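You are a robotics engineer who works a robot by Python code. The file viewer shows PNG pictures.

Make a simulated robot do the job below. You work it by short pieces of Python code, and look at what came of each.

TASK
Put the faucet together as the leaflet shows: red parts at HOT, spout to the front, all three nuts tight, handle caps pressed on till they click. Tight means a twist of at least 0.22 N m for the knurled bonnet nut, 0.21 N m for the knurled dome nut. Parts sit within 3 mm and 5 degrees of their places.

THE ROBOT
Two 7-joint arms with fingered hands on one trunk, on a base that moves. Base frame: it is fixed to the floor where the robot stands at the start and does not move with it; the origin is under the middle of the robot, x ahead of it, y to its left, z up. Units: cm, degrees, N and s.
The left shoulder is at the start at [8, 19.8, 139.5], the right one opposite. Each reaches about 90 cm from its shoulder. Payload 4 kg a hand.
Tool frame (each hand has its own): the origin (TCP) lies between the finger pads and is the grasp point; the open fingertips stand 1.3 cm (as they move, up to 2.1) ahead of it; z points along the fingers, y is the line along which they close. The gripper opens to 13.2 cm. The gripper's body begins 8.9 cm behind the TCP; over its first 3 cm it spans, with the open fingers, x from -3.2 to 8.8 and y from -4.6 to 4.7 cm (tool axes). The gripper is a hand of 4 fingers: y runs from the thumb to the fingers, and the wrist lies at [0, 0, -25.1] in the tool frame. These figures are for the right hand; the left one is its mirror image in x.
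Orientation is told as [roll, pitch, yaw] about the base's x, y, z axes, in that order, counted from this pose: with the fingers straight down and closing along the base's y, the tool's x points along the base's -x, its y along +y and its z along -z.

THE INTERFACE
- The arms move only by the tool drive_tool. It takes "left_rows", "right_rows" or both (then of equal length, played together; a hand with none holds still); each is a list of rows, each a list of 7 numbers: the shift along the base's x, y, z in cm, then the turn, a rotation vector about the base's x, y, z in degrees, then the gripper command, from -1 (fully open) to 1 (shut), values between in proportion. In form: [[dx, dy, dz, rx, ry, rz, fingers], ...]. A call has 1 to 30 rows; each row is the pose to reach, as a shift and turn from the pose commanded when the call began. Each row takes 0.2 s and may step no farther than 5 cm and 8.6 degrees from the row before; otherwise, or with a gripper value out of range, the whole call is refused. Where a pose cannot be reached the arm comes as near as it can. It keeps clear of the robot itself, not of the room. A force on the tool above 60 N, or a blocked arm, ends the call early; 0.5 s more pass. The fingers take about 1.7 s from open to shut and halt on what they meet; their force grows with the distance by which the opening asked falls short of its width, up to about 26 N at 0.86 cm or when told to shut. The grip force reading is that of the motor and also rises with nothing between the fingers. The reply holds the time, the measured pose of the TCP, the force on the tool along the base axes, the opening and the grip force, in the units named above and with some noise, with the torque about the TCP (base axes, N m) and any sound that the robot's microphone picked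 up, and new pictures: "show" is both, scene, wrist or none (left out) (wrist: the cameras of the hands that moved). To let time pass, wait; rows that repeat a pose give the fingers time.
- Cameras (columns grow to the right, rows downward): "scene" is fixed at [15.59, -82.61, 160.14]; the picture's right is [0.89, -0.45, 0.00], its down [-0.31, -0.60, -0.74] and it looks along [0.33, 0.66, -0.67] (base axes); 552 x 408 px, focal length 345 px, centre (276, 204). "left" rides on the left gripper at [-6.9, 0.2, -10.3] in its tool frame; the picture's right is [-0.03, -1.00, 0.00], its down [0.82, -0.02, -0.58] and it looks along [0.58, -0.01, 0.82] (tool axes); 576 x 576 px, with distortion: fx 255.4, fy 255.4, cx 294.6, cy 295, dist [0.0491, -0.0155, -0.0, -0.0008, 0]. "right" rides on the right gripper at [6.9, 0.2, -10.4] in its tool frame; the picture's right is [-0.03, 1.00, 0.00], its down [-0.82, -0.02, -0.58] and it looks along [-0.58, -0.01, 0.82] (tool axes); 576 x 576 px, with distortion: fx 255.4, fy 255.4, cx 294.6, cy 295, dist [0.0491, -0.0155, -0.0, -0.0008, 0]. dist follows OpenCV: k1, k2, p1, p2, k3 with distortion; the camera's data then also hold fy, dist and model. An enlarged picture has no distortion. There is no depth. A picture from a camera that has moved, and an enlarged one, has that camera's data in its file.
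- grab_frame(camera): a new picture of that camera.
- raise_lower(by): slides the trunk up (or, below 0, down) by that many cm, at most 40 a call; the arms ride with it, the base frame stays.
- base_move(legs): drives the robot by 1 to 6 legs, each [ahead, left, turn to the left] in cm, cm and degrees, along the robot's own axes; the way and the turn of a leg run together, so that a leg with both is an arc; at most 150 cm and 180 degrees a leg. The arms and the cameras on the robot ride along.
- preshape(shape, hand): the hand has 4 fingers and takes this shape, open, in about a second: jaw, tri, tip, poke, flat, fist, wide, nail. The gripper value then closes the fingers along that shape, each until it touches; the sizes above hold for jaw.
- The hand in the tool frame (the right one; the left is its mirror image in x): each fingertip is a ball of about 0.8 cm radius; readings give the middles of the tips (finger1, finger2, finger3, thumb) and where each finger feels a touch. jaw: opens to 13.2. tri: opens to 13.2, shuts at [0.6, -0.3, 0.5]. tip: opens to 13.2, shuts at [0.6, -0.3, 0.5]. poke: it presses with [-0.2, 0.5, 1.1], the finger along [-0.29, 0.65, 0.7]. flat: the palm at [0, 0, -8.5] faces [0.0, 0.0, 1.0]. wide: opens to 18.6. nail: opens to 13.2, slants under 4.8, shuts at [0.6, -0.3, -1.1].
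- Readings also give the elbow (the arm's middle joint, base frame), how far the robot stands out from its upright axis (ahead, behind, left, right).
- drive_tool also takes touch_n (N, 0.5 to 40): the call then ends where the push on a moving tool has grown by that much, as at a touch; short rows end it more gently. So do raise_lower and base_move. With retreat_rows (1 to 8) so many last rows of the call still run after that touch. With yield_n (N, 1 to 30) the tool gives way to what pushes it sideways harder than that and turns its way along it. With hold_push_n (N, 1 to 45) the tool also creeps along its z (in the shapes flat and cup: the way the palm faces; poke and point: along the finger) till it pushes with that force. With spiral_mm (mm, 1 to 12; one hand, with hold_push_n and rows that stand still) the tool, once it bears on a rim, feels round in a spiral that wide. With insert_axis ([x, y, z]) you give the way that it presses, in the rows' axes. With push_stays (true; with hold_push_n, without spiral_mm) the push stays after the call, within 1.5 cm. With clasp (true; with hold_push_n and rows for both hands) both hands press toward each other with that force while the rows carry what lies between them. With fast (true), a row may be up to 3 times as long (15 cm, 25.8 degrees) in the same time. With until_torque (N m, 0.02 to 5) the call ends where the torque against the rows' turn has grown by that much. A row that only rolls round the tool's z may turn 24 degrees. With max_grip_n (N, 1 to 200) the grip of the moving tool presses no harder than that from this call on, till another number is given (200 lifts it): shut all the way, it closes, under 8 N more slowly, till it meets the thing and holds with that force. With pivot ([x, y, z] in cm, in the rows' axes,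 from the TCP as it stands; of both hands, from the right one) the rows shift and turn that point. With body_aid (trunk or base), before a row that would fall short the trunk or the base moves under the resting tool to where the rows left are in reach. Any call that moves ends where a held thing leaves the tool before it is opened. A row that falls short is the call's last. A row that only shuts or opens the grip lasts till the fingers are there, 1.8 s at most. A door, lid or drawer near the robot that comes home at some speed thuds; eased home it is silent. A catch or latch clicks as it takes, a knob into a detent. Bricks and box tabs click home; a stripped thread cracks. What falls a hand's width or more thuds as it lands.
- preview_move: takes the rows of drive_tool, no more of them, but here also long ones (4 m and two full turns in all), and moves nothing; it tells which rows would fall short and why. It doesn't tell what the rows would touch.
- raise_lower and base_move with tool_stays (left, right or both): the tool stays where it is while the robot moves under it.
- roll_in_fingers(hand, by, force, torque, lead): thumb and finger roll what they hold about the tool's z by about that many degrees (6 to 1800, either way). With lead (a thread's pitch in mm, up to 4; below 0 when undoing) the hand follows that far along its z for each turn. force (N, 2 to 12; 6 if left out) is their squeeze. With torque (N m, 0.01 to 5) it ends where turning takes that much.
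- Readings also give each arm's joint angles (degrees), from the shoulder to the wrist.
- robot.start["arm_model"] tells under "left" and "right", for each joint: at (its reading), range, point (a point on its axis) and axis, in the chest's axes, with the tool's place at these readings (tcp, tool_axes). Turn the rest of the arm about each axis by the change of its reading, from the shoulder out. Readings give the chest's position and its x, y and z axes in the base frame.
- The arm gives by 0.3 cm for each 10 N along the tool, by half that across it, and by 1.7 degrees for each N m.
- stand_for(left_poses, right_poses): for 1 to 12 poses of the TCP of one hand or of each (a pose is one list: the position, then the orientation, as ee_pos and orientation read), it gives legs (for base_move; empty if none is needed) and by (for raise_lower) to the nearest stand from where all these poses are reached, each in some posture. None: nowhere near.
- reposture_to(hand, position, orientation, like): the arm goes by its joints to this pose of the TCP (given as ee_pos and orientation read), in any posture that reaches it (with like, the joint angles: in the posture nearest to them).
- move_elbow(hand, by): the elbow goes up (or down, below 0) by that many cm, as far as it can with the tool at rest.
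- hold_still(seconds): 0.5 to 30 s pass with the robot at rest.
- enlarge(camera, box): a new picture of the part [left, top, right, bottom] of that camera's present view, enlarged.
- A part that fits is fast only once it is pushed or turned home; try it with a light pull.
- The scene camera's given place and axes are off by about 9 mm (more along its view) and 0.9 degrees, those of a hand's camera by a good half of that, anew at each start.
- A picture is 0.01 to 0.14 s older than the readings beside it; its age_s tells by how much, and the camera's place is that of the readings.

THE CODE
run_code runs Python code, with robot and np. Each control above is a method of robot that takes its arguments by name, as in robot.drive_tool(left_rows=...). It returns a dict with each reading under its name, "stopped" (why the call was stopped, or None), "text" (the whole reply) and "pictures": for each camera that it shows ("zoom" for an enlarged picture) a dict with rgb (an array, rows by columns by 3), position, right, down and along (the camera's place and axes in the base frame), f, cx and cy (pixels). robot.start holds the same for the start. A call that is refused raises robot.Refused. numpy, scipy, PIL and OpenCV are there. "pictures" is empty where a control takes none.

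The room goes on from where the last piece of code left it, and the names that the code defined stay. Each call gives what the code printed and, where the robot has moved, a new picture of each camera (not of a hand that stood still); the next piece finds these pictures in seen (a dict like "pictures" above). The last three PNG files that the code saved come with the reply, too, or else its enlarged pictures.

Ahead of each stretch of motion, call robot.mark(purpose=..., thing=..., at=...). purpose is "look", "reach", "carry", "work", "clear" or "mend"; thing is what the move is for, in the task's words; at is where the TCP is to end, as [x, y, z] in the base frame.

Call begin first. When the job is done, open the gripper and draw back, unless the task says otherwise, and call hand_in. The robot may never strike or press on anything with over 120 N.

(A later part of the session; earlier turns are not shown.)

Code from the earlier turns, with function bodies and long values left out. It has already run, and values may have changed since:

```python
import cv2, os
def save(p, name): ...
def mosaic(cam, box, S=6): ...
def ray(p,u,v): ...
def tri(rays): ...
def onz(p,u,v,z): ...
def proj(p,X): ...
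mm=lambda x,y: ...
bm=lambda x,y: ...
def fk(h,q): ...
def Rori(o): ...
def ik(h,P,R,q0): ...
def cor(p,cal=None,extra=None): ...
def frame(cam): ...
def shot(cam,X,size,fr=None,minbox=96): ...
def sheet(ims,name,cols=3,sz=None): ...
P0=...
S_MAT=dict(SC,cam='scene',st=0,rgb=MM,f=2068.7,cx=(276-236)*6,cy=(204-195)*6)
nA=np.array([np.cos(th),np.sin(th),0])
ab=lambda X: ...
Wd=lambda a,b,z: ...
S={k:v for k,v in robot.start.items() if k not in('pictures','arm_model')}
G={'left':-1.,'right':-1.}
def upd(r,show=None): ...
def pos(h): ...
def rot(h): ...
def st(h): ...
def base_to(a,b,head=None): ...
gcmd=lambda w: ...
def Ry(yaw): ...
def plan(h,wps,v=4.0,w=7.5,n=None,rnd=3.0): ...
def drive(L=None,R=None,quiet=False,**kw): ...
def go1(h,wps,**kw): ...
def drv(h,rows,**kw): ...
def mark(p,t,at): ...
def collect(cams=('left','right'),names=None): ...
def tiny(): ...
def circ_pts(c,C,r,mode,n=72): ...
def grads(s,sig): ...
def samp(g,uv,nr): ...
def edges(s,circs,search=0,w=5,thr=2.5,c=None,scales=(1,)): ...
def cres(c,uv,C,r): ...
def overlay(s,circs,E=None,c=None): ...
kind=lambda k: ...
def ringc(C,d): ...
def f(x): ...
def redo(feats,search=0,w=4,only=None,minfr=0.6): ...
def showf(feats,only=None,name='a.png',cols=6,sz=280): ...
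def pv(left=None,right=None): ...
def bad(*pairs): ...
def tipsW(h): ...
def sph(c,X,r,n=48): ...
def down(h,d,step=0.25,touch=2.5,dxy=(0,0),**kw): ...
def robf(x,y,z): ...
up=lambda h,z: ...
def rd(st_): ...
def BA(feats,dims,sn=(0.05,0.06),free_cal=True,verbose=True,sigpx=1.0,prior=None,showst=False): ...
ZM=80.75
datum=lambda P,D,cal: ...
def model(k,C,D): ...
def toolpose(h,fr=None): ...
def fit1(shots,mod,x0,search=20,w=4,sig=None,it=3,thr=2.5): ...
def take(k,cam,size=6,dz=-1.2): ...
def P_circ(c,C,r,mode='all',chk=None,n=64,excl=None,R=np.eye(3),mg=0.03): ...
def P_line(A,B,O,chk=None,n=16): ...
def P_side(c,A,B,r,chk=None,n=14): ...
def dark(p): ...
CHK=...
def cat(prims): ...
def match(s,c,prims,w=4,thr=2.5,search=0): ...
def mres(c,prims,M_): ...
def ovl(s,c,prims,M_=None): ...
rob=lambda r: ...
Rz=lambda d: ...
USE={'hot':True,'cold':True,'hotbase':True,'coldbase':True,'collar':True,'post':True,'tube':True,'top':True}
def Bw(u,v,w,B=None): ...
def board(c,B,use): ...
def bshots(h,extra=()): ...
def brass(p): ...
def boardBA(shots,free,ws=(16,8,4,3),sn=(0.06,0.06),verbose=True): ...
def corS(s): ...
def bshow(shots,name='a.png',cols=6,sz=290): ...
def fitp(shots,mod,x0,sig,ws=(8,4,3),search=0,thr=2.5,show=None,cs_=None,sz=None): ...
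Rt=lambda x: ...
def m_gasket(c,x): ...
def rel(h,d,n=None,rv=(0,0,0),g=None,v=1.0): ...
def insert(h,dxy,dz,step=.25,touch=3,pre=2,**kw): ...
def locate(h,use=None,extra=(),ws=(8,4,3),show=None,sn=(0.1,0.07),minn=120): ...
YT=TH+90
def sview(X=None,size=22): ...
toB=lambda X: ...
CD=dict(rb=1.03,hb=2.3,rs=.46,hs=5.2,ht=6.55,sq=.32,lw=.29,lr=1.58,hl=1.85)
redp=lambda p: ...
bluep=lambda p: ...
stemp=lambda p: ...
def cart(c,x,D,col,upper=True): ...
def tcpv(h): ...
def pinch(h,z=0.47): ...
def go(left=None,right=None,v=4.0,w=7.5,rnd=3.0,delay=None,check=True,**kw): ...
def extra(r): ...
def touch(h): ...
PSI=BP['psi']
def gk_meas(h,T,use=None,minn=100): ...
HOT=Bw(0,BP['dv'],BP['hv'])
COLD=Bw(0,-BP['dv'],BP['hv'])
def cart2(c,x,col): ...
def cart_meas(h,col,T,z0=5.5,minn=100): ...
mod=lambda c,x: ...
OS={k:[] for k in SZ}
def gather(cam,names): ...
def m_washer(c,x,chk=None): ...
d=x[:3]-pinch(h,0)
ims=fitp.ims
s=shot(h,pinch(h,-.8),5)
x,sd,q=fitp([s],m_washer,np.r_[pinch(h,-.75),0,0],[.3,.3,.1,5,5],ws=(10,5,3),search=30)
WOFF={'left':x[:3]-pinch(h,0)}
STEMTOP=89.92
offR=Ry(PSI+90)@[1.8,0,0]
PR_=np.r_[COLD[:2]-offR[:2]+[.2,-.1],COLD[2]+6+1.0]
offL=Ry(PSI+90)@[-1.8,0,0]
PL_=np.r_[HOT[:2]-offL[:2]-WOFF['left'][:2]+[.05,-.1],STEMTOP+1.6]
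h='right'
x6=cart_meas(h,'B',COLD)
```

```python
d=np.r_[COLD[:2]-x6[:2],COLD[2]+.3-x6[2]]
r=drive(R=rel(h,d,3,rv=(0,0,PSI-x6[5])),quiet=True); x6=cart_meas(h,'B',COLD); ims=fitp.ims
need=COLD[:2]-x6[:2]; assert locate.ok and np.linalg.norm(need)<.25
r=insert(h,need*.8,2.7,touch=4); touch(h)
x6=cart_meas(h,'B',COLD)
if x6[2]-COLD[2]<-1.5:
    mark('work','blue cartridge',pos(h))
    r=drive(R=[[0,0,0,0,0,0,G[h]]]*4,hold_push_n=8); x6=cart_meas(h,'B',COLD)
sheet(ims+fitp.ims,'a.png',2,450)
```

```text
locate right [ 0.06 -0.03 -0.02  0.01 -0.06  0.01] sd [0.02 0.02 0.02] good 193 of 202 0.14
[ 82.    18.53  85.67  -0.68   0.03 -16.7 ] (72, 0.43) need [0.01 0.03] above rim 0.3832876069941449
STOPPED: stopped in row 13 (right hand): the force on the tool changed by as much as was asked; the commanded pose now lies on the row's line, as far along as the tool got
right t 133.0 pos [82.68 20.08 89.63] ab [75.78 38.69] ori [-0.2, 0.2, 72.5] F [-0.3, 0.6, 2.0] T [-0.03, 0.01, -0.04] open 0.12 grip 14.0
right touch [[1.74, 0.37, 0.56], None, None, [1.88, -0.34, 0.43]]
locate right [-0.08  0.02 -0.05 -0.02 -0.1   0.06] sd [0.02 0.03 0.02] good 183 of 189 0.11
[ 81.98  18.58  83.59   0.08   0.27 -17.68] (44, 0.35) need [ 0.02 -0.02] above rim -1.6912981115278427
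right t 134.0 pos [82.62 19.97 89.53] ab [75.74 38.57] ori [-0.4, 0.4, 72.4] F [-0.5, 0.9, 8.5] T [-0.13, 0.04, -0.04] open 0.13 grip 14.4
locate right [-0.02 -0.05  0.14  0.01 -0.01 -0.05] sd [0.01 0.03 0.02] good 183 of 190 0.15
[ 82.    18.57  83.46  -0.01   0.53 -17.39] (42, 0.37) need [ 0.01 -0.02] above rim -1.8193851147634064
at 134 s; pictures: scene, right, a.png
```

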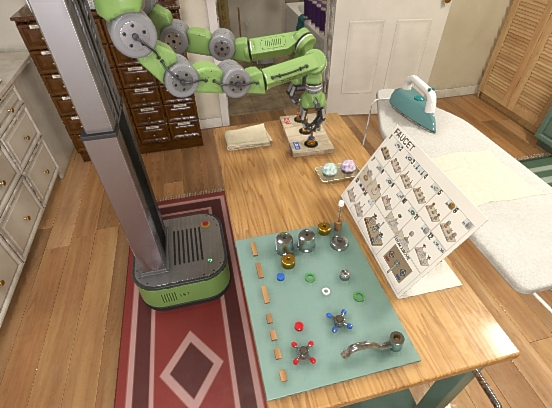

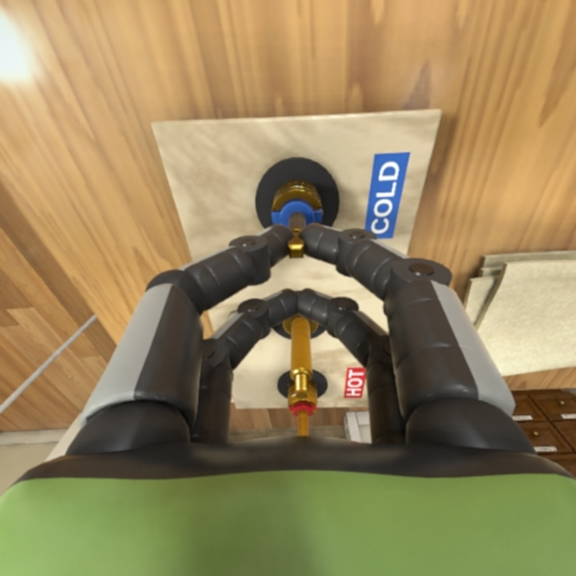

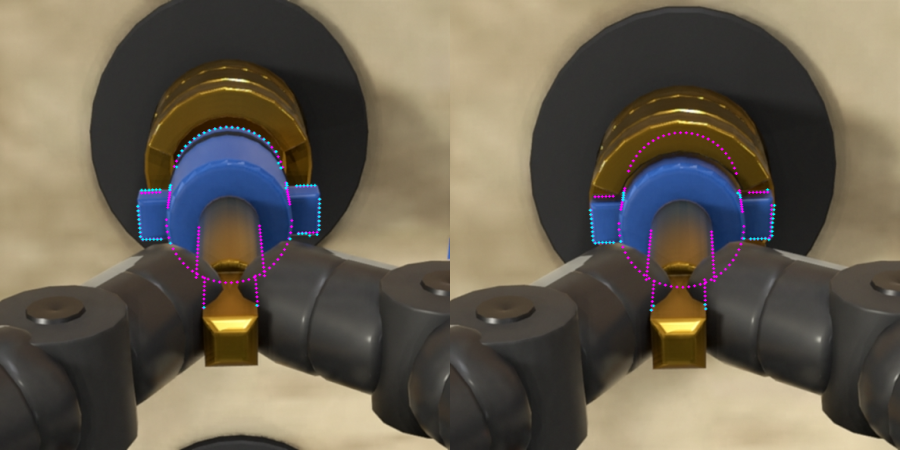

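```python
USE['cold']=False
mark('clear','blue cartridge',robf(49,-11,96))
r=drive(R=[[0,0,.25,0,0,0,G['right']],[0,0,.25,0,0,0,gcmd(2.4)],[0,0,.25,0,0,0,gcmd(2.4)]],quiet=True)
r=go(right=[(up('right',94.5),None,None),(robf(49,-11,96),YT,None)],rnd=1.5)
h='left'
def wash_meas(h,T,minn=80,x0=None):
    locate(h,minn=minn); s=shot(h,pinch(h,-.6),4.5); c=corS(s); sh=c['position']-cor(s)['position']
    x,sd,q=fitp([s],m_washer,np.r_[pinch(h,0)+WOFF[h]+sh,0,0] if x0 is None else x0,[.3,.3,.1,8,8],ws=(12,6,3),search=20)
    R=Rt(x[3:5]); b=x[:3]-R[:,2]*.45
    print(x,sd,q,'need',T[:2]-b[:2],'bottom z',b[2]); return x,b
x,b=wash_meas(h,HOT); ims=fitp.ims
s=shot(h,HOT+[0,0,1.5],5); xc,sd,q=fitp([s],lambda c,x:cart(c,np.r_[x[:2],83.5,x[2:]],CD,'R'),np.r_[HOT[:2],0,0,PSI],[.06,.06,1.5,1.5,3],ws=(8,5,3)); print(xc,sd,q, 'top',np.r_[xc[:2],83.5]+Rt(xc[2:4])[:,2]*6.42-HOT)
sheet(ims+fitp.ims+[sview(size=14)],'a.png')
```

```text
right t 138.0 pos [67.07 20.22 96.13] ab [60.56 35.21] ori [-0.1, -0.1, 76.2] F [0.4, 0.0, 0.3] T [0.02, 0.01, 0.01] open 2.38 grip 0.0
locate left [-0.14 -0.18  0.08  0.01 -0.09  0.07] sd [0.02 0.03 0.02] good 139 of 140 0.14
[87.87 37.94 91.94 -1.55 -0.27] [0.   0.01 0.03 0.65 0.84] (104, 0.34) need [ 0.09 -0.01] bottom z 91.48701428725343
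[ 87.96  37.88   1.26   0.3  -16.98] [0.01 0.03 1.14 0.25 0.32] (55, 0.53) top [ 0.03 -0.18  4.64]
at 138 s; pictures: scene, right, a.png
```

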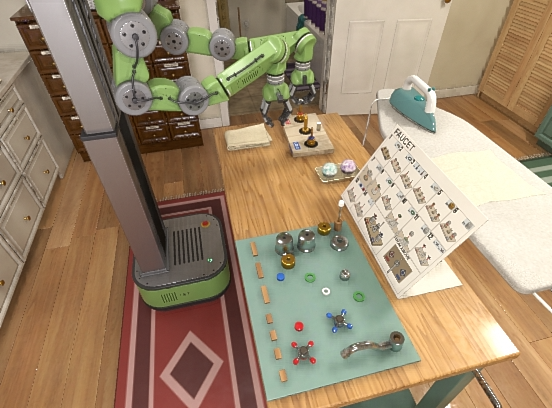

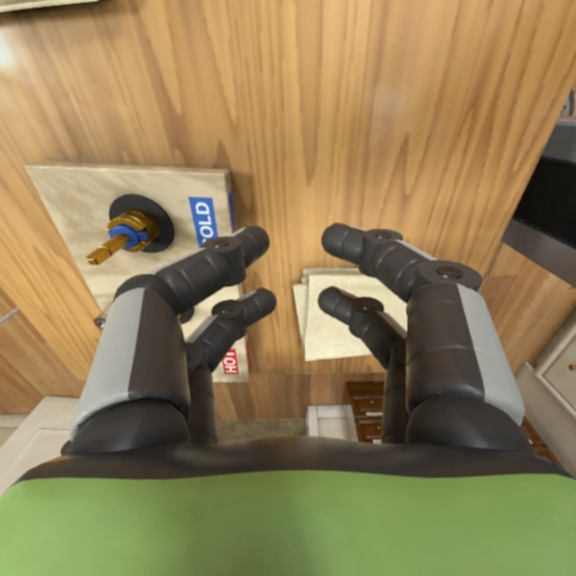

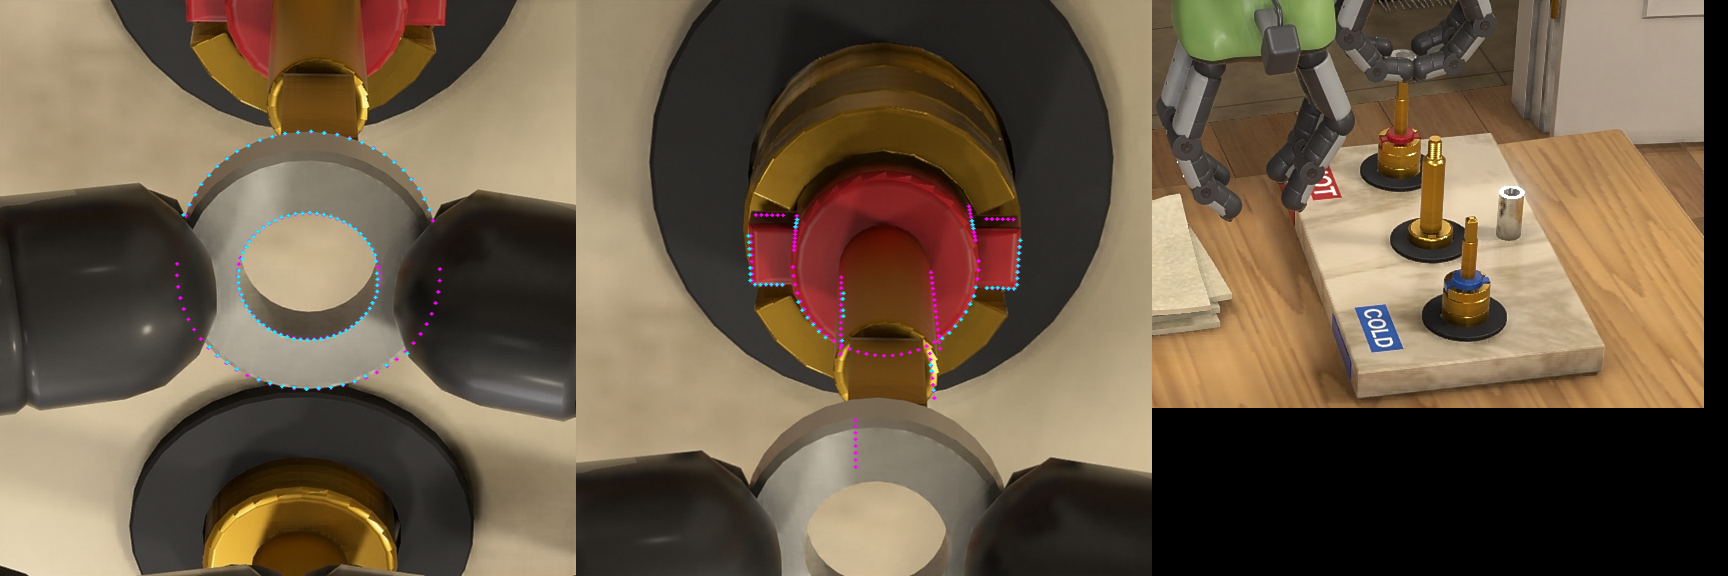

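```python
mark('carry','white washer on the HOT stem',pos(h)-[0,0,5.9])
d=np.r_[HOT[:2]-b[:2],STEMTOP+.2-b[2]]
r=drive(L=rel(h,d,3),quiet=True); x,b=wash_meas(h,HOT)
s=shot(h,pinch(h,-.6),4.5); c=corS(s); im=s['rgb'].copy()
for a_,z_ in((.2,STEMTOP),(.34,STEMTOP-.2)):
    q=proj(c,[np.r_[HOT[:2],z_]+Rz(PSI)@[a_*i,a_*j,0] for i,j in((1,1),(1,-1),(-1,-1),(-1,1))]); cv2.polylines(im,[q.round().astype(np.int32)],True,(255,0,255),1)
sheet([im],'a.png')
```

```text
locate left [-0.09 -0.15 -0.07  0.02 -0.09  0.01] sd [0.02 0.03 0.02] good 200 of 200 0.15
[88.01 37.92 90.56 -1.12 -0.36] [0.   0.01 0.03 0.63 0.81] (104, 0.31) need [-0.05  0.01] bottom z 90.10602300517151
at 139 s; pictures: scene, left, a.png
```

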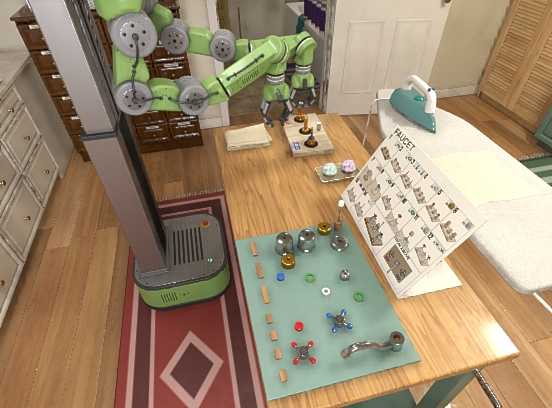

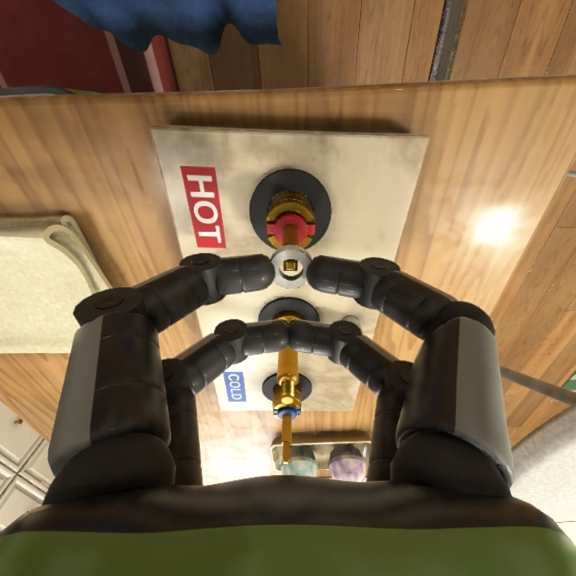

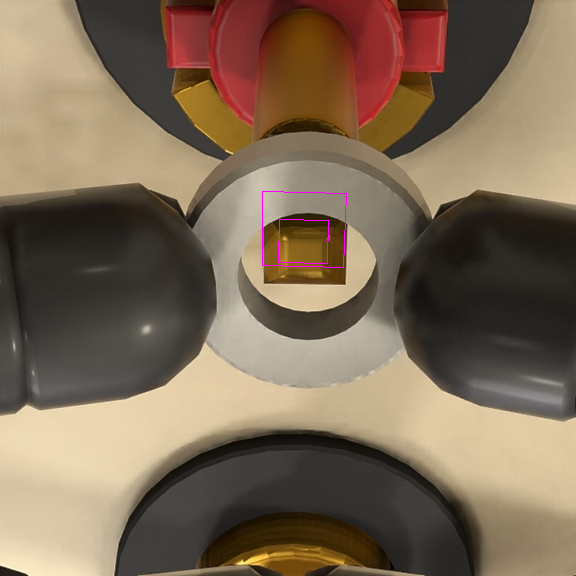

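```python
r=insert(h,(-.05,-.03),b[2]-85.5,step=.3,touch=2.2,pre=1); touch(h)
x,b=wash_meas(h,HOT); sheet(fitp.ims+[shot('scene',HOT+[0,0,2],8)],'a.png')
```

```text
STOPPED: stopped in row 17 (left hand): the force on the tool changed by as much as was asked; the commanded pose now lies on the row's line, as far along as the tool got
left t 143.0 pos [87.54 36.22 85.76] ab [76.76 55.52] ori [-0.1, 0.1, 73.2] F [0.4, -0.5, 0.3] T [-0.01, 0.05, 0.03] open 0.71 grip 5.2
left touch [[-1.84, 0.82, -0.55], None, None, [-1.77, -1.1, -0.42]]
locate left [ 0.06 -0.08  0.02 -0.02 -0.09  0.03] sd [0.01 0.01 0.01] good 189 of 205 0.17
[88.01 37.89 86.33  1.58 -1.01] [0.01 0.02 0.03 0.68 0.81] (77, 0.3) need [-0.05  0.01] bottom z 85.87752439933115
at 143 s; pictures: scene, left, a.png
```

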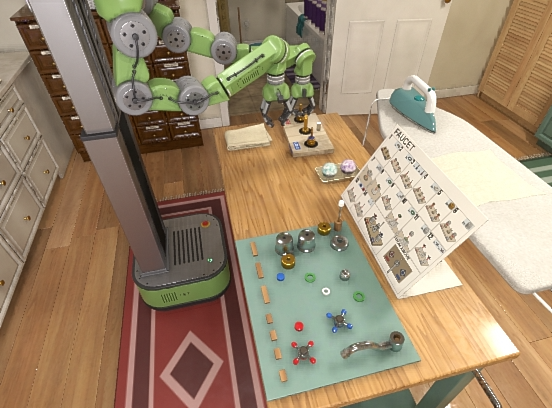

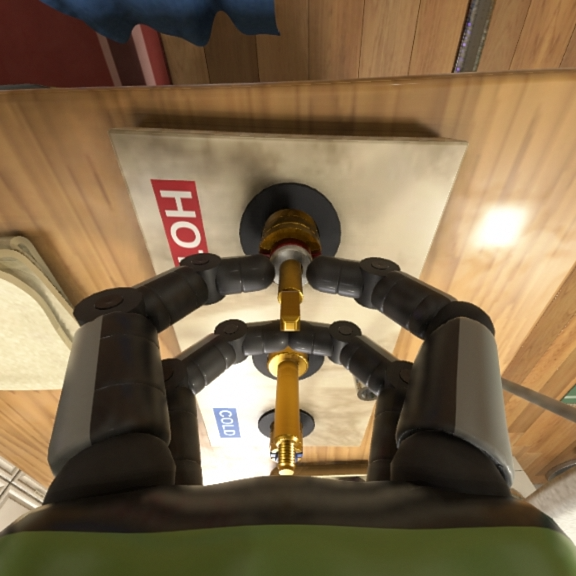

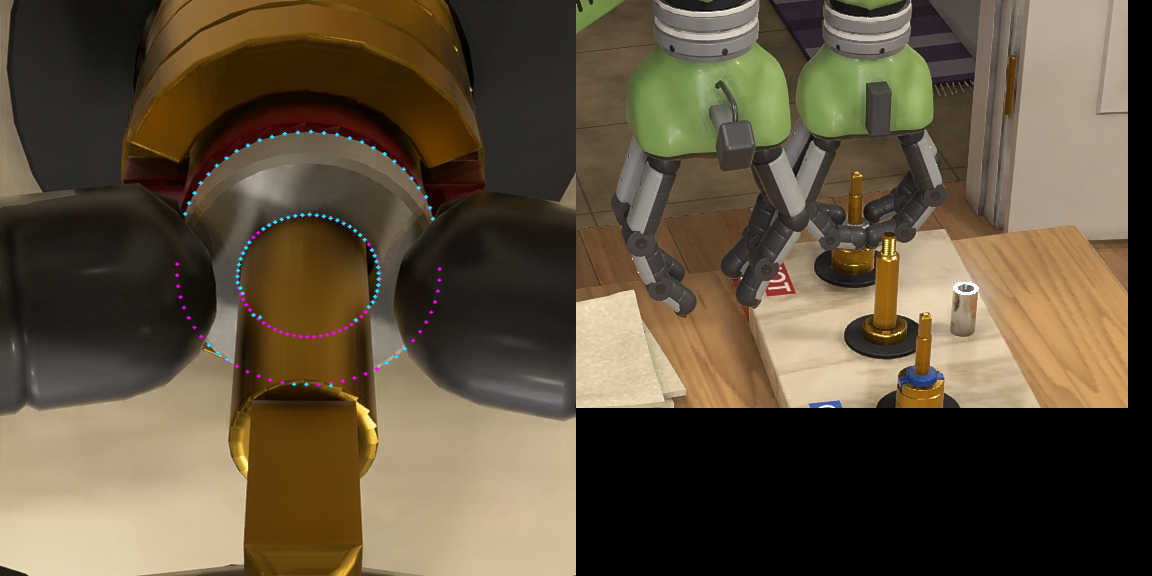

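```python
mark('clear','white washer',robf(52,10,96))
r=drive(L=[[0,0,0,0,0,0,gcmd(3.6)]]*2,quiet=True); v0=shot(h,HOT+[0,0,.8],5)
r=go(left=[(up('left',93),None,None),(robf(52,11,96),YT+100,None)],rnd=1.5); print(S['left_joint angles'])
v1=sview(size=14)
mark('reach','second white washer and bonnet nut',P0['w2'])
r=upd(robot.preshape(shape='jaw',hand='left')); G['left']=-1.
r=upd(robot.preshape(shape='nail',hand='right')); G['right']=-1.
sheet([v0,v1]+OS['nut2']+OS['nut1'],'a.png',4,430)
```

```text
left t 148.7 pos [75.26 40.83 96.25] ab [63.75 57.16] ori [-0.1, 0.0, 176.7] F [-0.1, 0.2, 0.0] T [0.01, -0.01, 0.04] open 3.51 grip 0.1
[-11.5, 0.2, 57.1, 60.6, 106.8, 162.8, 38.2]
at 151 s; pictures: scene, right, left, a.png
```

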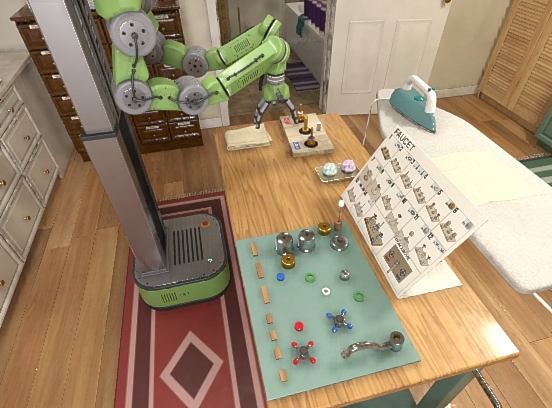

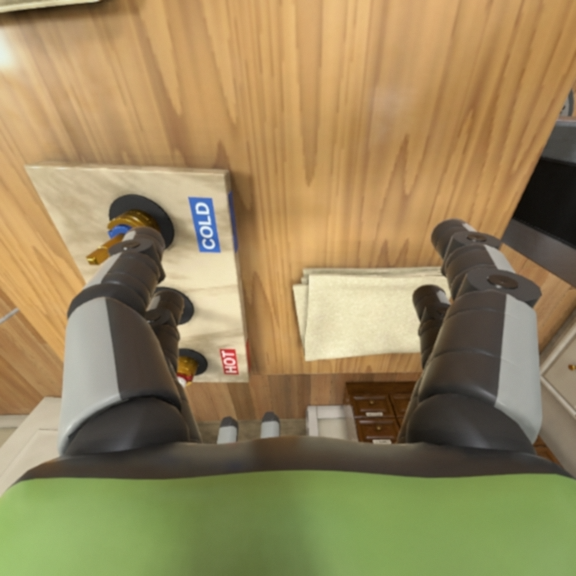

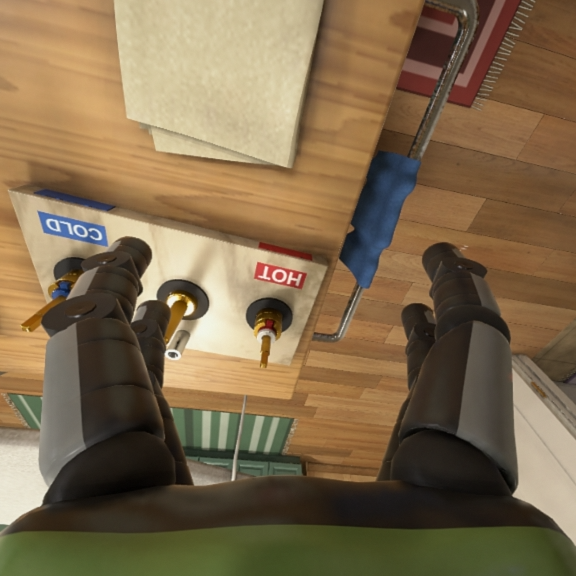

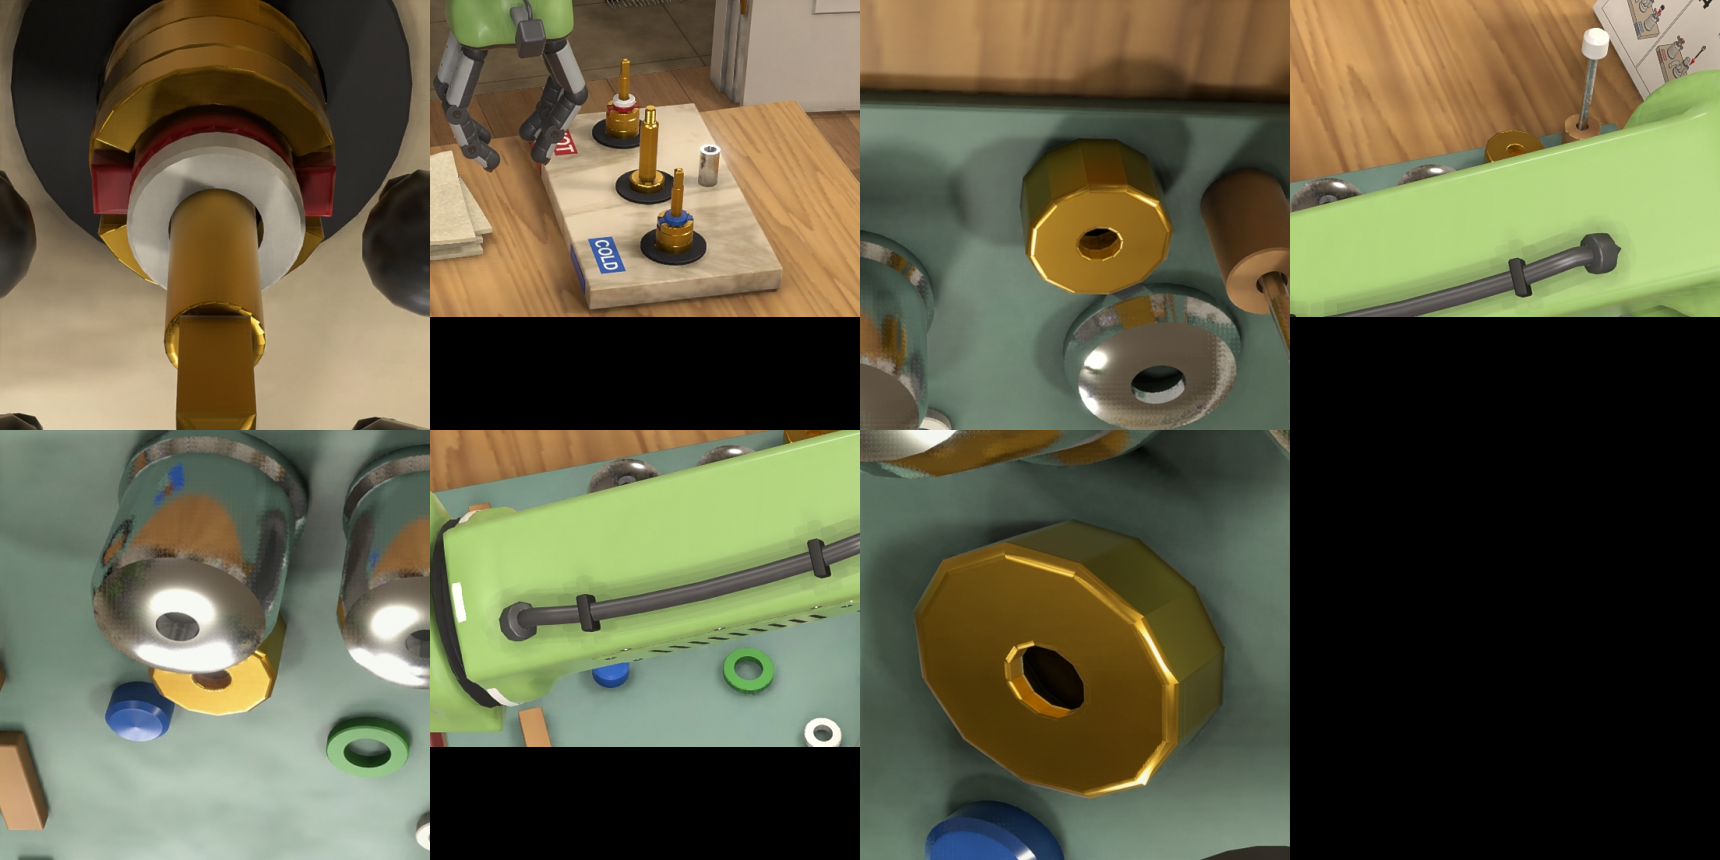

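```python
locate('left',minn=60); s=shot('left',HOT+[0,0,.8],5)
x,sd,q=fitp([s],lambda c,x:[P_circ(c,np.r_[HOT[:2],x[0]],1.0,'far'),P_circ(c,np.r_[HOT[:2],x[0]-.45],1.02,'near')],[86.0],[.5],ws=(8,4)); print('washer top',x,q); imw=fitp.ims[0]
fr=frame('right'); c=cor(fr); p,R=tcpv('right')
def onx(u,v,xt):
    o,d=ray(c,u,v); o=R.T@(o-p); d=R.T@d; return o+d*(xt-o[0])/d[0]
for nm,uv in (('w4.4 distal',(202,245)),('w4.4 distal',(403,237)),('w4.4 mid',(466,276)),('w6.2 distal',(426,237)),('w6.2 mid',(490,279)),('w0 distal',(357,236)),('w0 mid',(423,269)),('w13 distal',(481,240)),('w13 mid',(503,283))): print(nm,onx(*uv,2.7))
sheet([imw]+OS['nut2'][:1]+OS['flange']+OS['rod'][:1]+OS['bell2'],'a.png',4,430)
print([len(OS[k]) for k in OS])
```

```text
locate left [ 0.03 -0.08 -0.07 -0.12 -0.02 -0.02] sd [0.03 0.03 0.02] good 228 of 231 0.31
washer top [86.19] (36, 2.25)
w4.4 distal [ 2.7  -3.63 -1.7 ]
w4.4 distal [ 2.7   4.27 -1.47]
w4.4 mid [ 2.7   5.07 -4.48]
w6.2 distal [ 2.7   5.13 -1.55]
w6.2 mid [ 2.7   5.63 -4.68]
w0 distal [ 2.7   2.52 -1.22]
w0 mid [ 2.7   4.02 -4.  ]
w13 distal [ 2.7   6.93 -2.  ]
w13 mid [ 2.7   5.85 -4.9 ]
[3, 3, 2, 2, 3, 3, 2, 3, 3, 2, 3, 2]
at 151 s; pictures: a.png
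```

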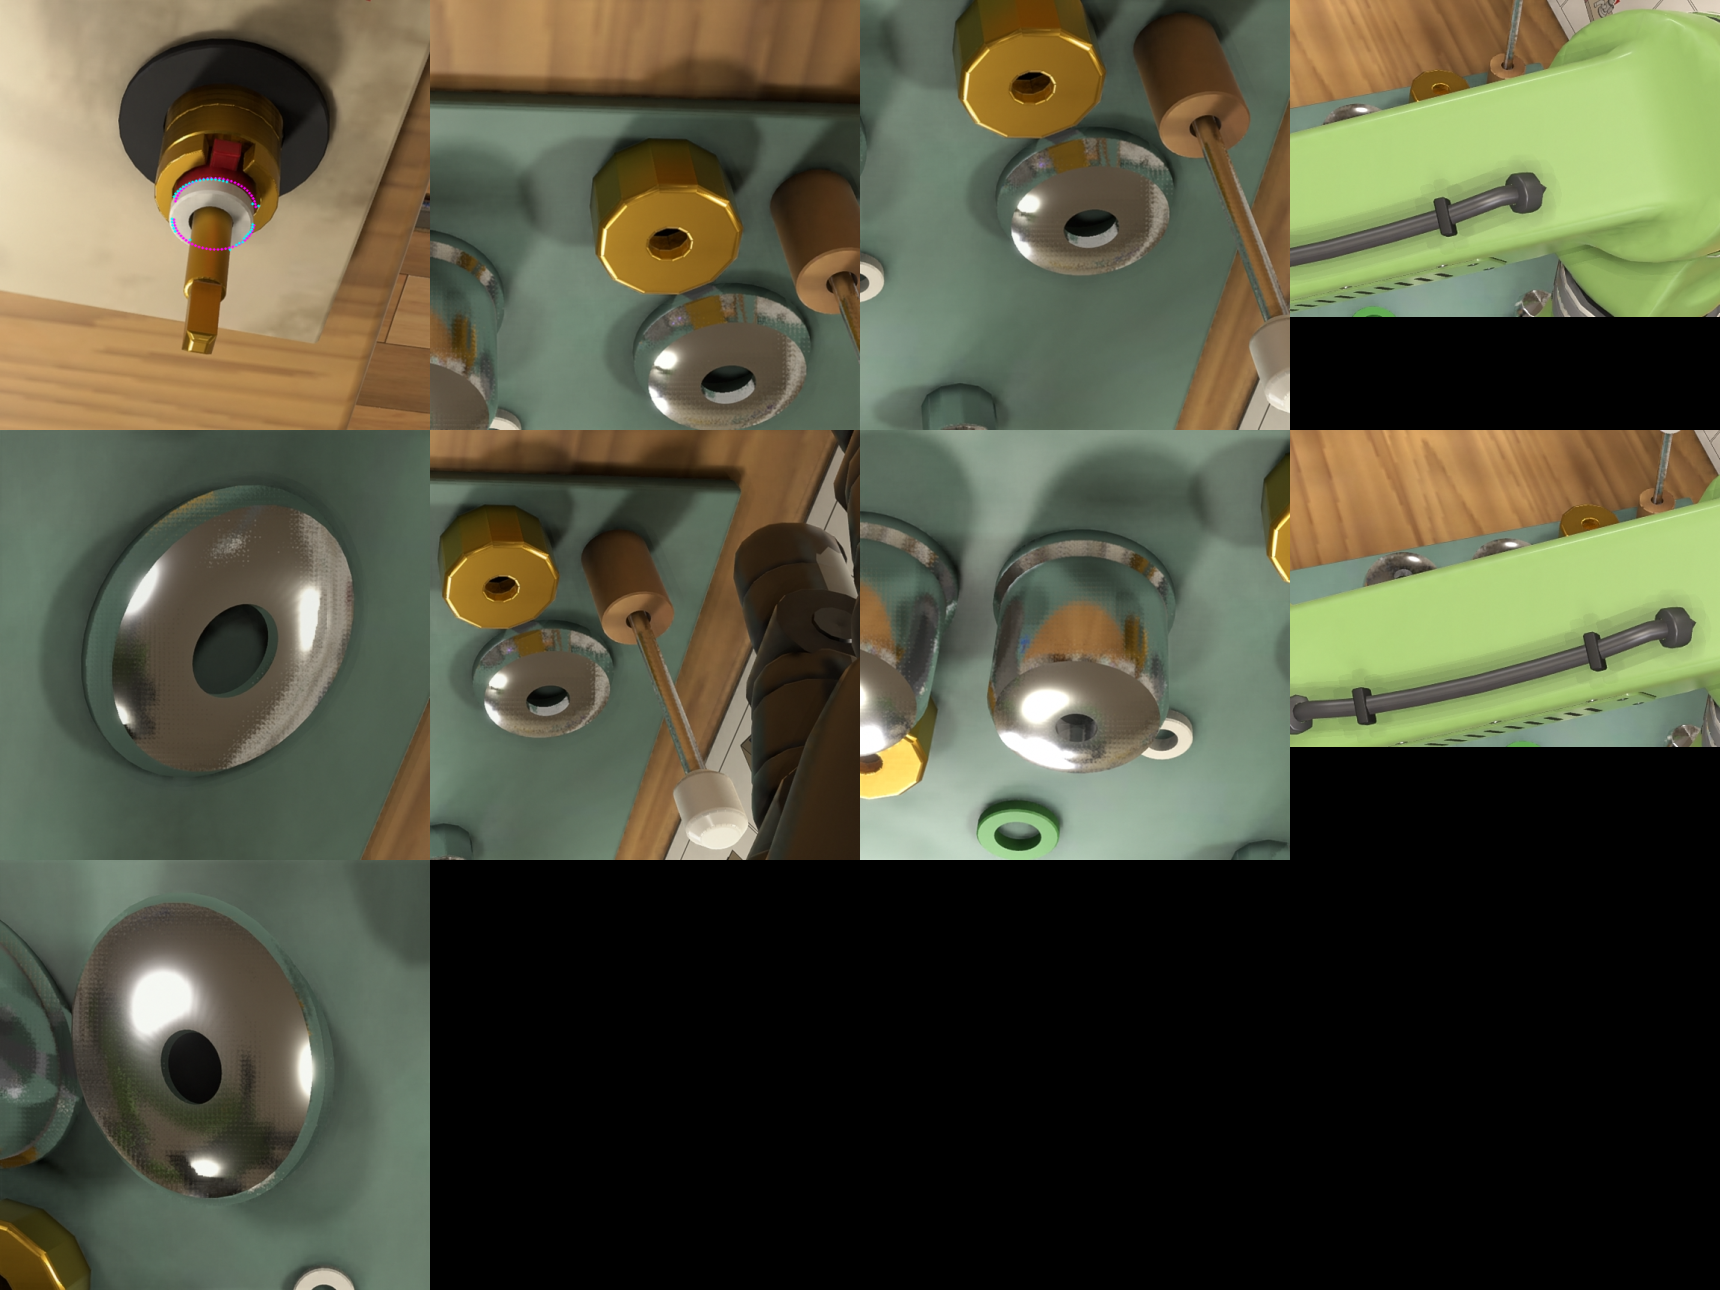

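```python
cs=cor(S_MAT)
def T3(*obs):
    X,e=tri([ray(cs if s is None else cor(s),*uv) for s,uv in obs]); return X,np.round(e,2)
for k,obs in dict(holder=[(OS['rod'][0],(276,252)),(None,(614,157))],knob=[(OS['rod'][0],(383,536)),(None,(632,42))],nut2=[(OS['nut2'][0],(319,326)),(None,(529,187))],
   flange=[(OS['flange'][0],(309,304)),(OS['flange'][2],(315,295)),(None,(622,273))],bell2=[(OS['bell2'][0],(288,398)),(OS['bell2'][2],(256,276)),(None,(426,236))],
   bell1=[(OS['nut1'][0],(238,263)),(None,(290,256))],nut1=[(OS['nut1'][2],(248,336)),(None,(314,383))]).items():
    X,e=T3(*obs); P0[k]=X; print(k,X,ab(X),e)
def hand_pts(w):
    """spheres (x,y,z,r) of the jaw hand at opening w, tool frame"""
    ty=w/2+.8; dy=np.interp(w,[0,4.4,6.2,13.2],[2.4,4.1,5.0,7.0]); my=np.interp(w,[0,4.4,6.2,13.2],[4.1,5.1,5.6,5.9]); o=[]
    for sx in(1.8,-1.8):
        for sy in(1,-1):
            J=np.array([[sx,sy*ty,.55,.85],[sx,sy*dy,-1.5,1.0],[sx,sy*my,-4.5,1.2],[sx,sy*3.2,-9.5,1.3]])
            for a,b in zip(J[:-1],J[1:]): o+=[a+(b-a)*t for t in np.linspace(0,1,6)]
    for x in np.linspace(-2,2,4):
        for y in np.linspace(-3.2,3.2,5):
            for z in(-10.2,-12): o.append([x,y,z,1.5])
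    return np.array(o)
def clear(P,yaw,w,obst,h='left'):
    H=hand_pts(w); H=np.r_[H,[[-6.9 if h=='left' else 6.9,0,-11,2.2]]]; X=P+H[:,:3]@Ry(yaw).T; out={}
    for k,(C,r_,zt) in obst.items():
        dr=np.hypot(*(X[:,:2]-C[:2]).T)-r_; dz=X[:,2]-zt
        d=np.where((dr>0)&(dz>0),np.hypot(dr,dz),np.maximum(dr,dz))-H[:,3]; out[k]=round(float(d.min()),2)
    return out
OB=dict(holder=(P0['holder'],1.25,P0['holder'][2]),knob=(P0['knob'],.85,P0['knob'][2]),flange=(P0['flange'],2.75,82.2),bell2=(P0['bell2'],2.7,85.6))
for yw in range(130,215,8): print(yw,clear(np.r_[P0['nut2'][:2],82.65],yw,3.4,OB))
```

```text
holder [ 65.51 -24.68  84.21] [69.45 -8.83 84.21] [0.05 0.05]
knob [ 65.47 -24.75  92.27] [69.43 -8.91 92.27] [0.09 0.09]
nut2 [ 61.23 -23.53  83.  ] [65.02 -8.7  83.  ] [0.04 0.04]
flange [ 62.45 -30.19  82.37] [ 67.75 -14.9   82.37] [0.07 0.08 0.06]
bell2 [ 53.32 -26.18  85.84] [ 57.93 -13.12  85.84] [0.04 0.06 0.03]
bell1 [ 46.98 -24.22  85.77] [ 51.31 -12.67  85.77] [0.01 0.01]
nut1 [ 45.38 -29.64  83.11] [ 51.02 -18.31  83.11] [0.01 0.01]
130 {'holder': -0.29, 'knob': -0.37, 'flange': 0.53, 'bell2': -0.17}
138 {'holder': 0.1, 'knob': -0.22, 'flange': 0.24, 'bell2': -0.09}
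146 {'holder': 0.51, 'knob': -0.02, 'flange': 0.03, 'bell2': 0.18}
154 {'holder': 0.94, 'knob': 0.22, 'flange': -0.07, 'bell2': 0.61}
162 {'holder': 1.37, 'knob': 0.17, 'flange': -0.06, 'bell2': 1.15}
170 {'holder': 1.26, 'knob': 0.19, 'flange': 0.06, 'bell2': 1.75}
178 {'holder': 0.83, 'knob': 0.1, 'flange': 0.24, 'bell2': 2.36}
186 {'holder': 0.41, 'knob': -0.13, 'flange': 0.51, 'bell2': 2.84}
194 {'holder': 0.01, 'knob': -0.29, 'flange': 0.54, 'bell2': 3.23}
202 {'holder': -0.39, 'knob': -0.59, 'flange': 0.26, 'bell2': 3.28}
210 {'holder': -0.85, 'knob': -0.89, 'flange': 0.08, 'bell2': 2.88}
at 151 s; pictures: none, as the robot has not moved
```

```python
jaw_pts=hand_pts
def nail_pts(w):
    ty=w/2+.85; o=[]
    for sx in(1.8,-1.8):
        for sy in(1,-1):
            J=np.array([[sx,sy*ty,-1.1,.85],[sx,sy*(ty+2.5),-2.0,1.0],[sx,sy*(5.0+.3*w),-5.0,1.2],[sx,sy*3.2,-9.5,1.3]])
            for a,b in zip(J[:-1],J[1:]): o+=[a+(b-a)*t for t in np.linspace(0,1,6)]
    return np.array(o)
def clear(P,yaw,w,obst,h='left',pts=None):
    H=(pts or jaw_pts)(w); H=np.r_[H,[[-6.9 if h=='left' else 6.9,0,-11,2.2]]]; X=P+H[:,:3]@Ry(yaw).T; out={}
    for k,(C,r_,zt) in obst.items():
        dr=np.hypot(*(X[:,:2]-C[:2]).T)-r_; dz=X[:,2]-zt
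        d=np.where((dr>0)&(dz>0),np.hypot(dr,dz),np.maximum(dr,dz))-H[:,3]; out[k]=round(float(d.min()),2)
    return out
OB2=dict(g1=(P0['g1'],1.45,81.2),g2=(P0['g2'],1.45,81.2),dome=(P0['dome'],1.4,82.9),bh=(P0['bh'],3.3,82.9))
for yw in (-30,-20,-10,0,10,20,30,130,150,170):
    print(yw,clear(np.r_[P0['w2'][:2],80.45]-Ry(yw)@[1.8,0,0],yw,3.5,OB2,'right',nail_pts))
for yw in (170,176,182): print(yw,clear(np.r_[P0['nut2'][:2],83.0]-.12*nA,yw,3.6,OB))
r=base_to(10,-19); st('left'); st('right')
gather('left',['nut2','flange','rod','bell2','bell1']); gather('right',['dome','bh','rh','spout']); tiny()
```

```text
-30 {'g1': 1.87, 'g2': 2.81, 'dome': -0.81, 'bh': -0.8}
-20 {'g1': 1.19, 'g2': 2.28, 'dome': 0.04, 'bh': -0.53}
-10 {'g1': 0.56, 'g2': 1.74, 'dome': 0.71, 'bh': -0.58}
0 {'g1': 0.16, 'g2': 1.12, 'dome': 1.25, 'bh': -0.28}
10 {'g1': 0.03, 'g2': 0.63, 'dome': 1.91, 'bh': 0.32}
20 {'g1': 0.04, 'g2': 0.54, 'dome': 1.75, 'bh': 1.1}
30 {'g1': 0.2, 'g2': 0.86, 'dome': 1.12, 'bh': 1.97}
130 {'g1': -0.42, 'g2': 6.1, 'dome': 0.94, 'bh': 1.37}
150 {'g1': -0.42, 'g2': 6.32, 'dome': 2.76, 'bh': -0.12}
170 {'g1': -0.0, 'g2': 5.26, 'dome': 4.3, 'bh': -0.58}
170 {'holder': 1.41, 'knob': 0.44, 'flange': 0.18, 'bell2': 1.64}
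176 {'holder': 1.08, 'knob': 0.41, 'flange': 0.31, 'bell2': 2.1}
182 {'holder': 0.75, 'knob': 0.24, 'flange': 0.49, 'bell2': 2.51}
base [  9.77 -18.6 ] -13.2 chest [5.86, -20.19, 133.23]
left t 154.7 pos [ 58.76 -21.67  96.24] ab [62.18 -7.46] ori [0.1, -0.1, 176.5] F [-0.7, 0.1, -0.5] T [-0.02, -0.01, -0.03] open 13.18 grip 0.0
right t 154.7 pos [ 50.68 -42.62  96.11] ab [ 59.18 -29.71] ori [-0.1, 0.0, 76.1] F [0.5, 0.7, 0.2] T [-0.01, 0.0, 0.02] open 13.13 grip 0.0
at 155 s; pictures: scene, right, left, t.png
```

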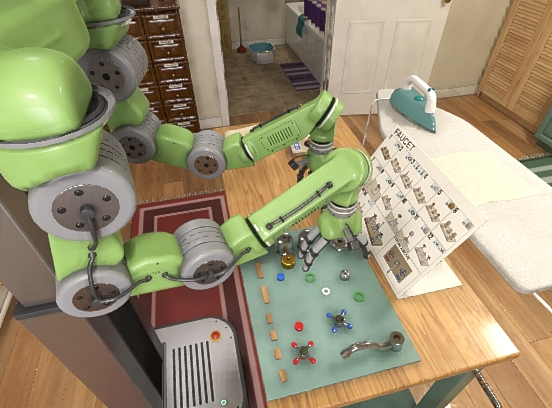

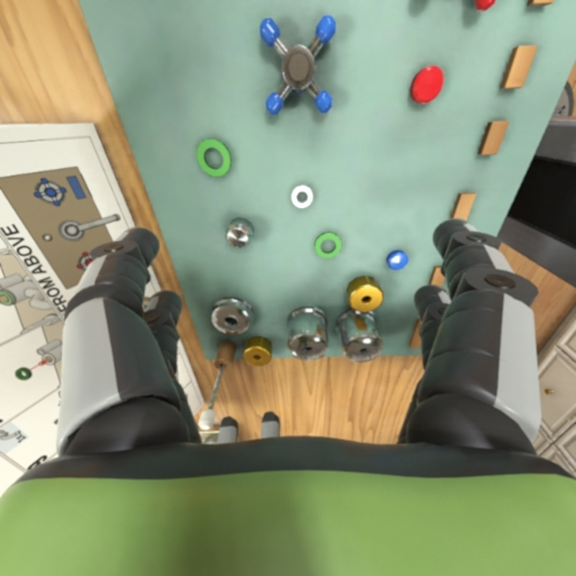

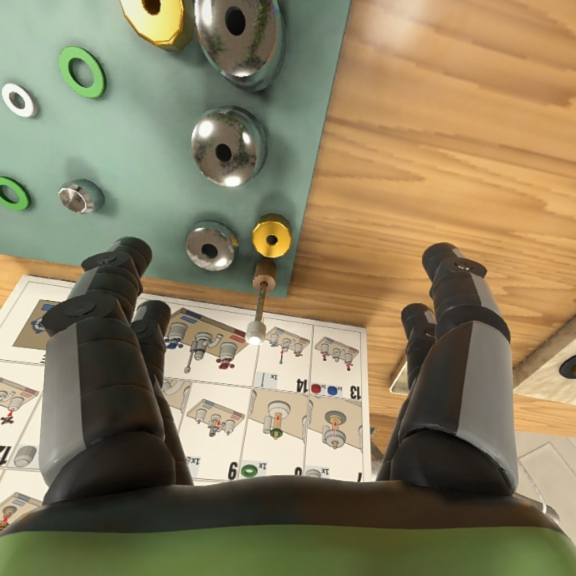

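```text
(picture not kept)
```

```python
def P_poly(c,C,Rr,nn,R,mode,chk=None,n=6,inner=False):
    out=[]
    for i in range(nn):
        a0,a1=2*np.pi*i/nn,2*np.pi*(i+1)/nn; A=C+R@[Rr*np.cos(a0),Rr*np.sin(a0),0]; B=C+R@[Rr*np.cos(a1),Rr*np.sin(a1),0]; O=R@[np.cos((a0+a1)/2),np.sin((a0+a1)/2),0]
        to=c['position']-(A+B)/2; v=O@to/np.linalg.norm(to); p=list(P_line(A,B,O,chk,n)); p[3]=p[3]&{'all':True,'near':v>.03,'far':v<-.03}[mode]; out.append(tuple(p))
    return out
gold=lambda p:(p[:,2]<0.6*p[:,1])&(p[:,0]>0.85*p[:,1])&(p[:,0]>25)
CHK['gold']=lambda i,o: gold(i)&~gold(o)
ND=dict(R=2.0,h=2.3,ch=.12,rh=.58)
def m_nut(c,x,D=None,chk='gold'):
    D=D or ND; R=Rt(x[3:5])@Rz(x[5]); o=np.array(x[:3]); z=R[:,2]
    return P_poly(c,o+z*(D['h']-D['ch']),D['R'],12,R,'far',chk)+P_poly(c,o,D['R'],12,R,'near',chk)+[P_circ(c,o+z*(D['h']-.06),D['rh'],'near',None,n=36,R=R)]
def fit_nut(shots,C,keys=(),yaws=(0,10,20)):
    best=None
    for y0 in yaws:
        mod=lambda c,x: m_nut(c,np.r_[x[0],x[1],ZM,0,0,x[2]],dict(ND,**dict(zip(keys,x[3:]))))
        x,sd,q=fitp(shots,mod,np.r_[C[:2],y0,[ND[k] for k in keys]],[.3,.3,15]+[.2]*len(keys),ws=(12,8,5,3),search=10)
        if best is None or q[0]/(.3+q[1])>best[2][0]/(.3+best[2][1]): best=(x,sd,q,fitp.ims)
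    fitp.ims=best[3]; return best[:3]
x,sd,q=fit_nut([OS['nut2'][0],OS['nut2'][-1]],P0['nut2'],('R','h','rh')); print(x,sd,q); ims=fitp.ims
ND.update(dict(zip(('R','h','rh'),x[3:]))); P0['nut2']=np.r_[x[:2],ZM]; YN2=x[2]
x,sd,q=fit_nut([OS['nut1'][2]],P0['nut1']); print(x,sd,q); P0['nut1']=np.r_[x[:2],ZM]; YN1=x[2]
sheet(ims+fitp.ims,'a.png')
for yw in (30,35,40,45): print(yw,clear(np.r_[P0['w2'][:2],80.45]-Ry(yw)@[1.8,0,0],yw,3.5,OB2,'right',nail_pts))
```

```text
[ 61.31 -23.51   2.11   1.98   2.41   0.57] [0.01 0.01 1.05 0.01 0.02 0.01] (133, 0.69)
[ 45.39 -29.66 -12.32] [0.01 0.01 0.94] (66, 0.84)
30 {'g1': 0.2, 'g2': 0.86, 'dome': 1.12, 'bh': 1.97}
35 {'g1': 0.14, 'g2': 1.18, 'dome': 0.87, 'bh': 2.43}
40 {'g1': -0.04, 'g2': 1.58, 'dome': 0.58, 'bh': 2.89}
45 {'g1': -0.19, 'g2': 1.45, 'dome': 0.25, 'bh': 3.35}
at 155 s; pictures: a.png
```

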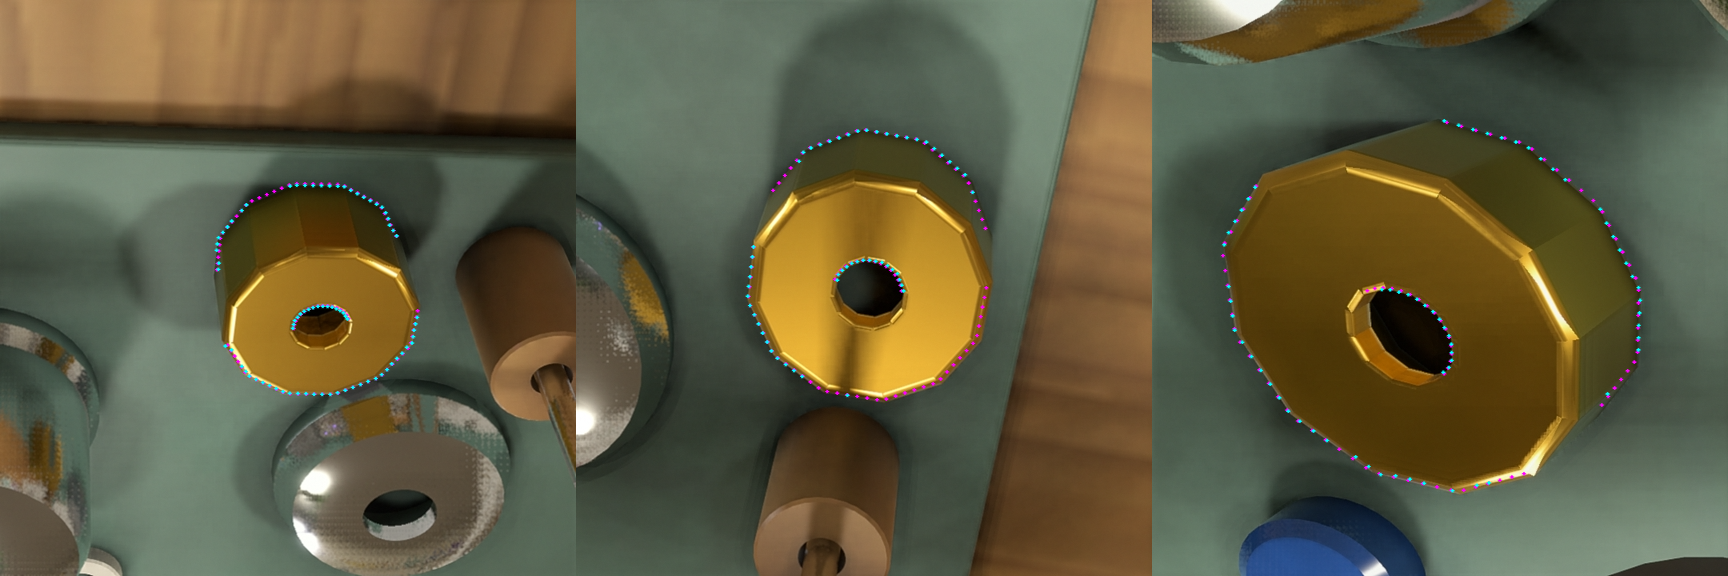

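```python
YW=31; PRw=np.r_[P0['w2'][:2],0]-Ry(YW)@[1.8,0,0]; PLn=np.r_[P0['nut2'][:2],0]-.2*nA
mark('reach','second white washer and bonnet nut',PRw+[0,0,80.5])
r=go([(PLn+[0,0,94.5],178,gcmd(6)),(PLn+[0,0,90],178,gcmd(3.6)),(PLn+[0,0,85.2],178,None)],[(PRw+[0,0,91],YW,gcmd(3.55)),(PRw+[0,0,82.3],YW,None)],v=2.2,rnd=1); print(S['right_fingertips'],S['left_fingertips'])
h='right'; s=shot(h,P0['w2'],5); xw,sd,q=fitp([s],m_washer,np.r_[P0['w2'],0,0],[.3,.3,.06,.01,.01],ws=(10,5,3),search=30); print(xw,q,xw[:3]-pinch(h,0)); ims=fitp.ims
h='left'; s=shot(h,P0['nut2']+[0,0,1.2],6); xn,sd,q=fitp([s],m_nut,np.r_[P0['nut2'],0,0,YN2],[.3,.3,.06,.01,.01,3],ws=(10,5,3),search=30); print(xn,q,xn[:3]-tcpv(h)[0])
sheet(ims+fitp.ims+[shot('scene',P0['knob'],8)],'a.png')
```

```text
left t 157.5 pos [ 61.08 -23.66  85.09] ab [64.9  -8.86] ori [-0.1, -0.3, 178.0] F [0.0, -0.8, 0.2] T [-0.02, 0.01, 0.01] open 3.56 grip 0.1
right t 157.5 pos [ 51.32 -41.55  82.22] ab [ 59.55 -28.53] ori [0.3, 0.1, 31.1] F [0.0, 0.0, 0.1] T [-0.02, 0.0, -0.01] open 3.44 grip 0.0
[[1.82, 2.51, -1.09], [-1.78, 2.52, -1.09], [-1.82, -2.51, -1.09], [1.8, -2.76, -1.09]] [[-1.86, 2.5, 0.54], [1.8, 2.31, 0.41], [1.82, -2.32, 0.48], [-1.77, -2.62, 0.56]]
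[ 49.92 -42.25  81.29  -0.     0.  ] (121, 0.51) [ 0.14 -0.09 -0.93]
[ 61.4  -23.72  80.72  -0.    -0.     1.99] (48, 0.42) [ 0.13  0.11 -4.38]
at 157 s; pictures: scene, right, left, a.png
```

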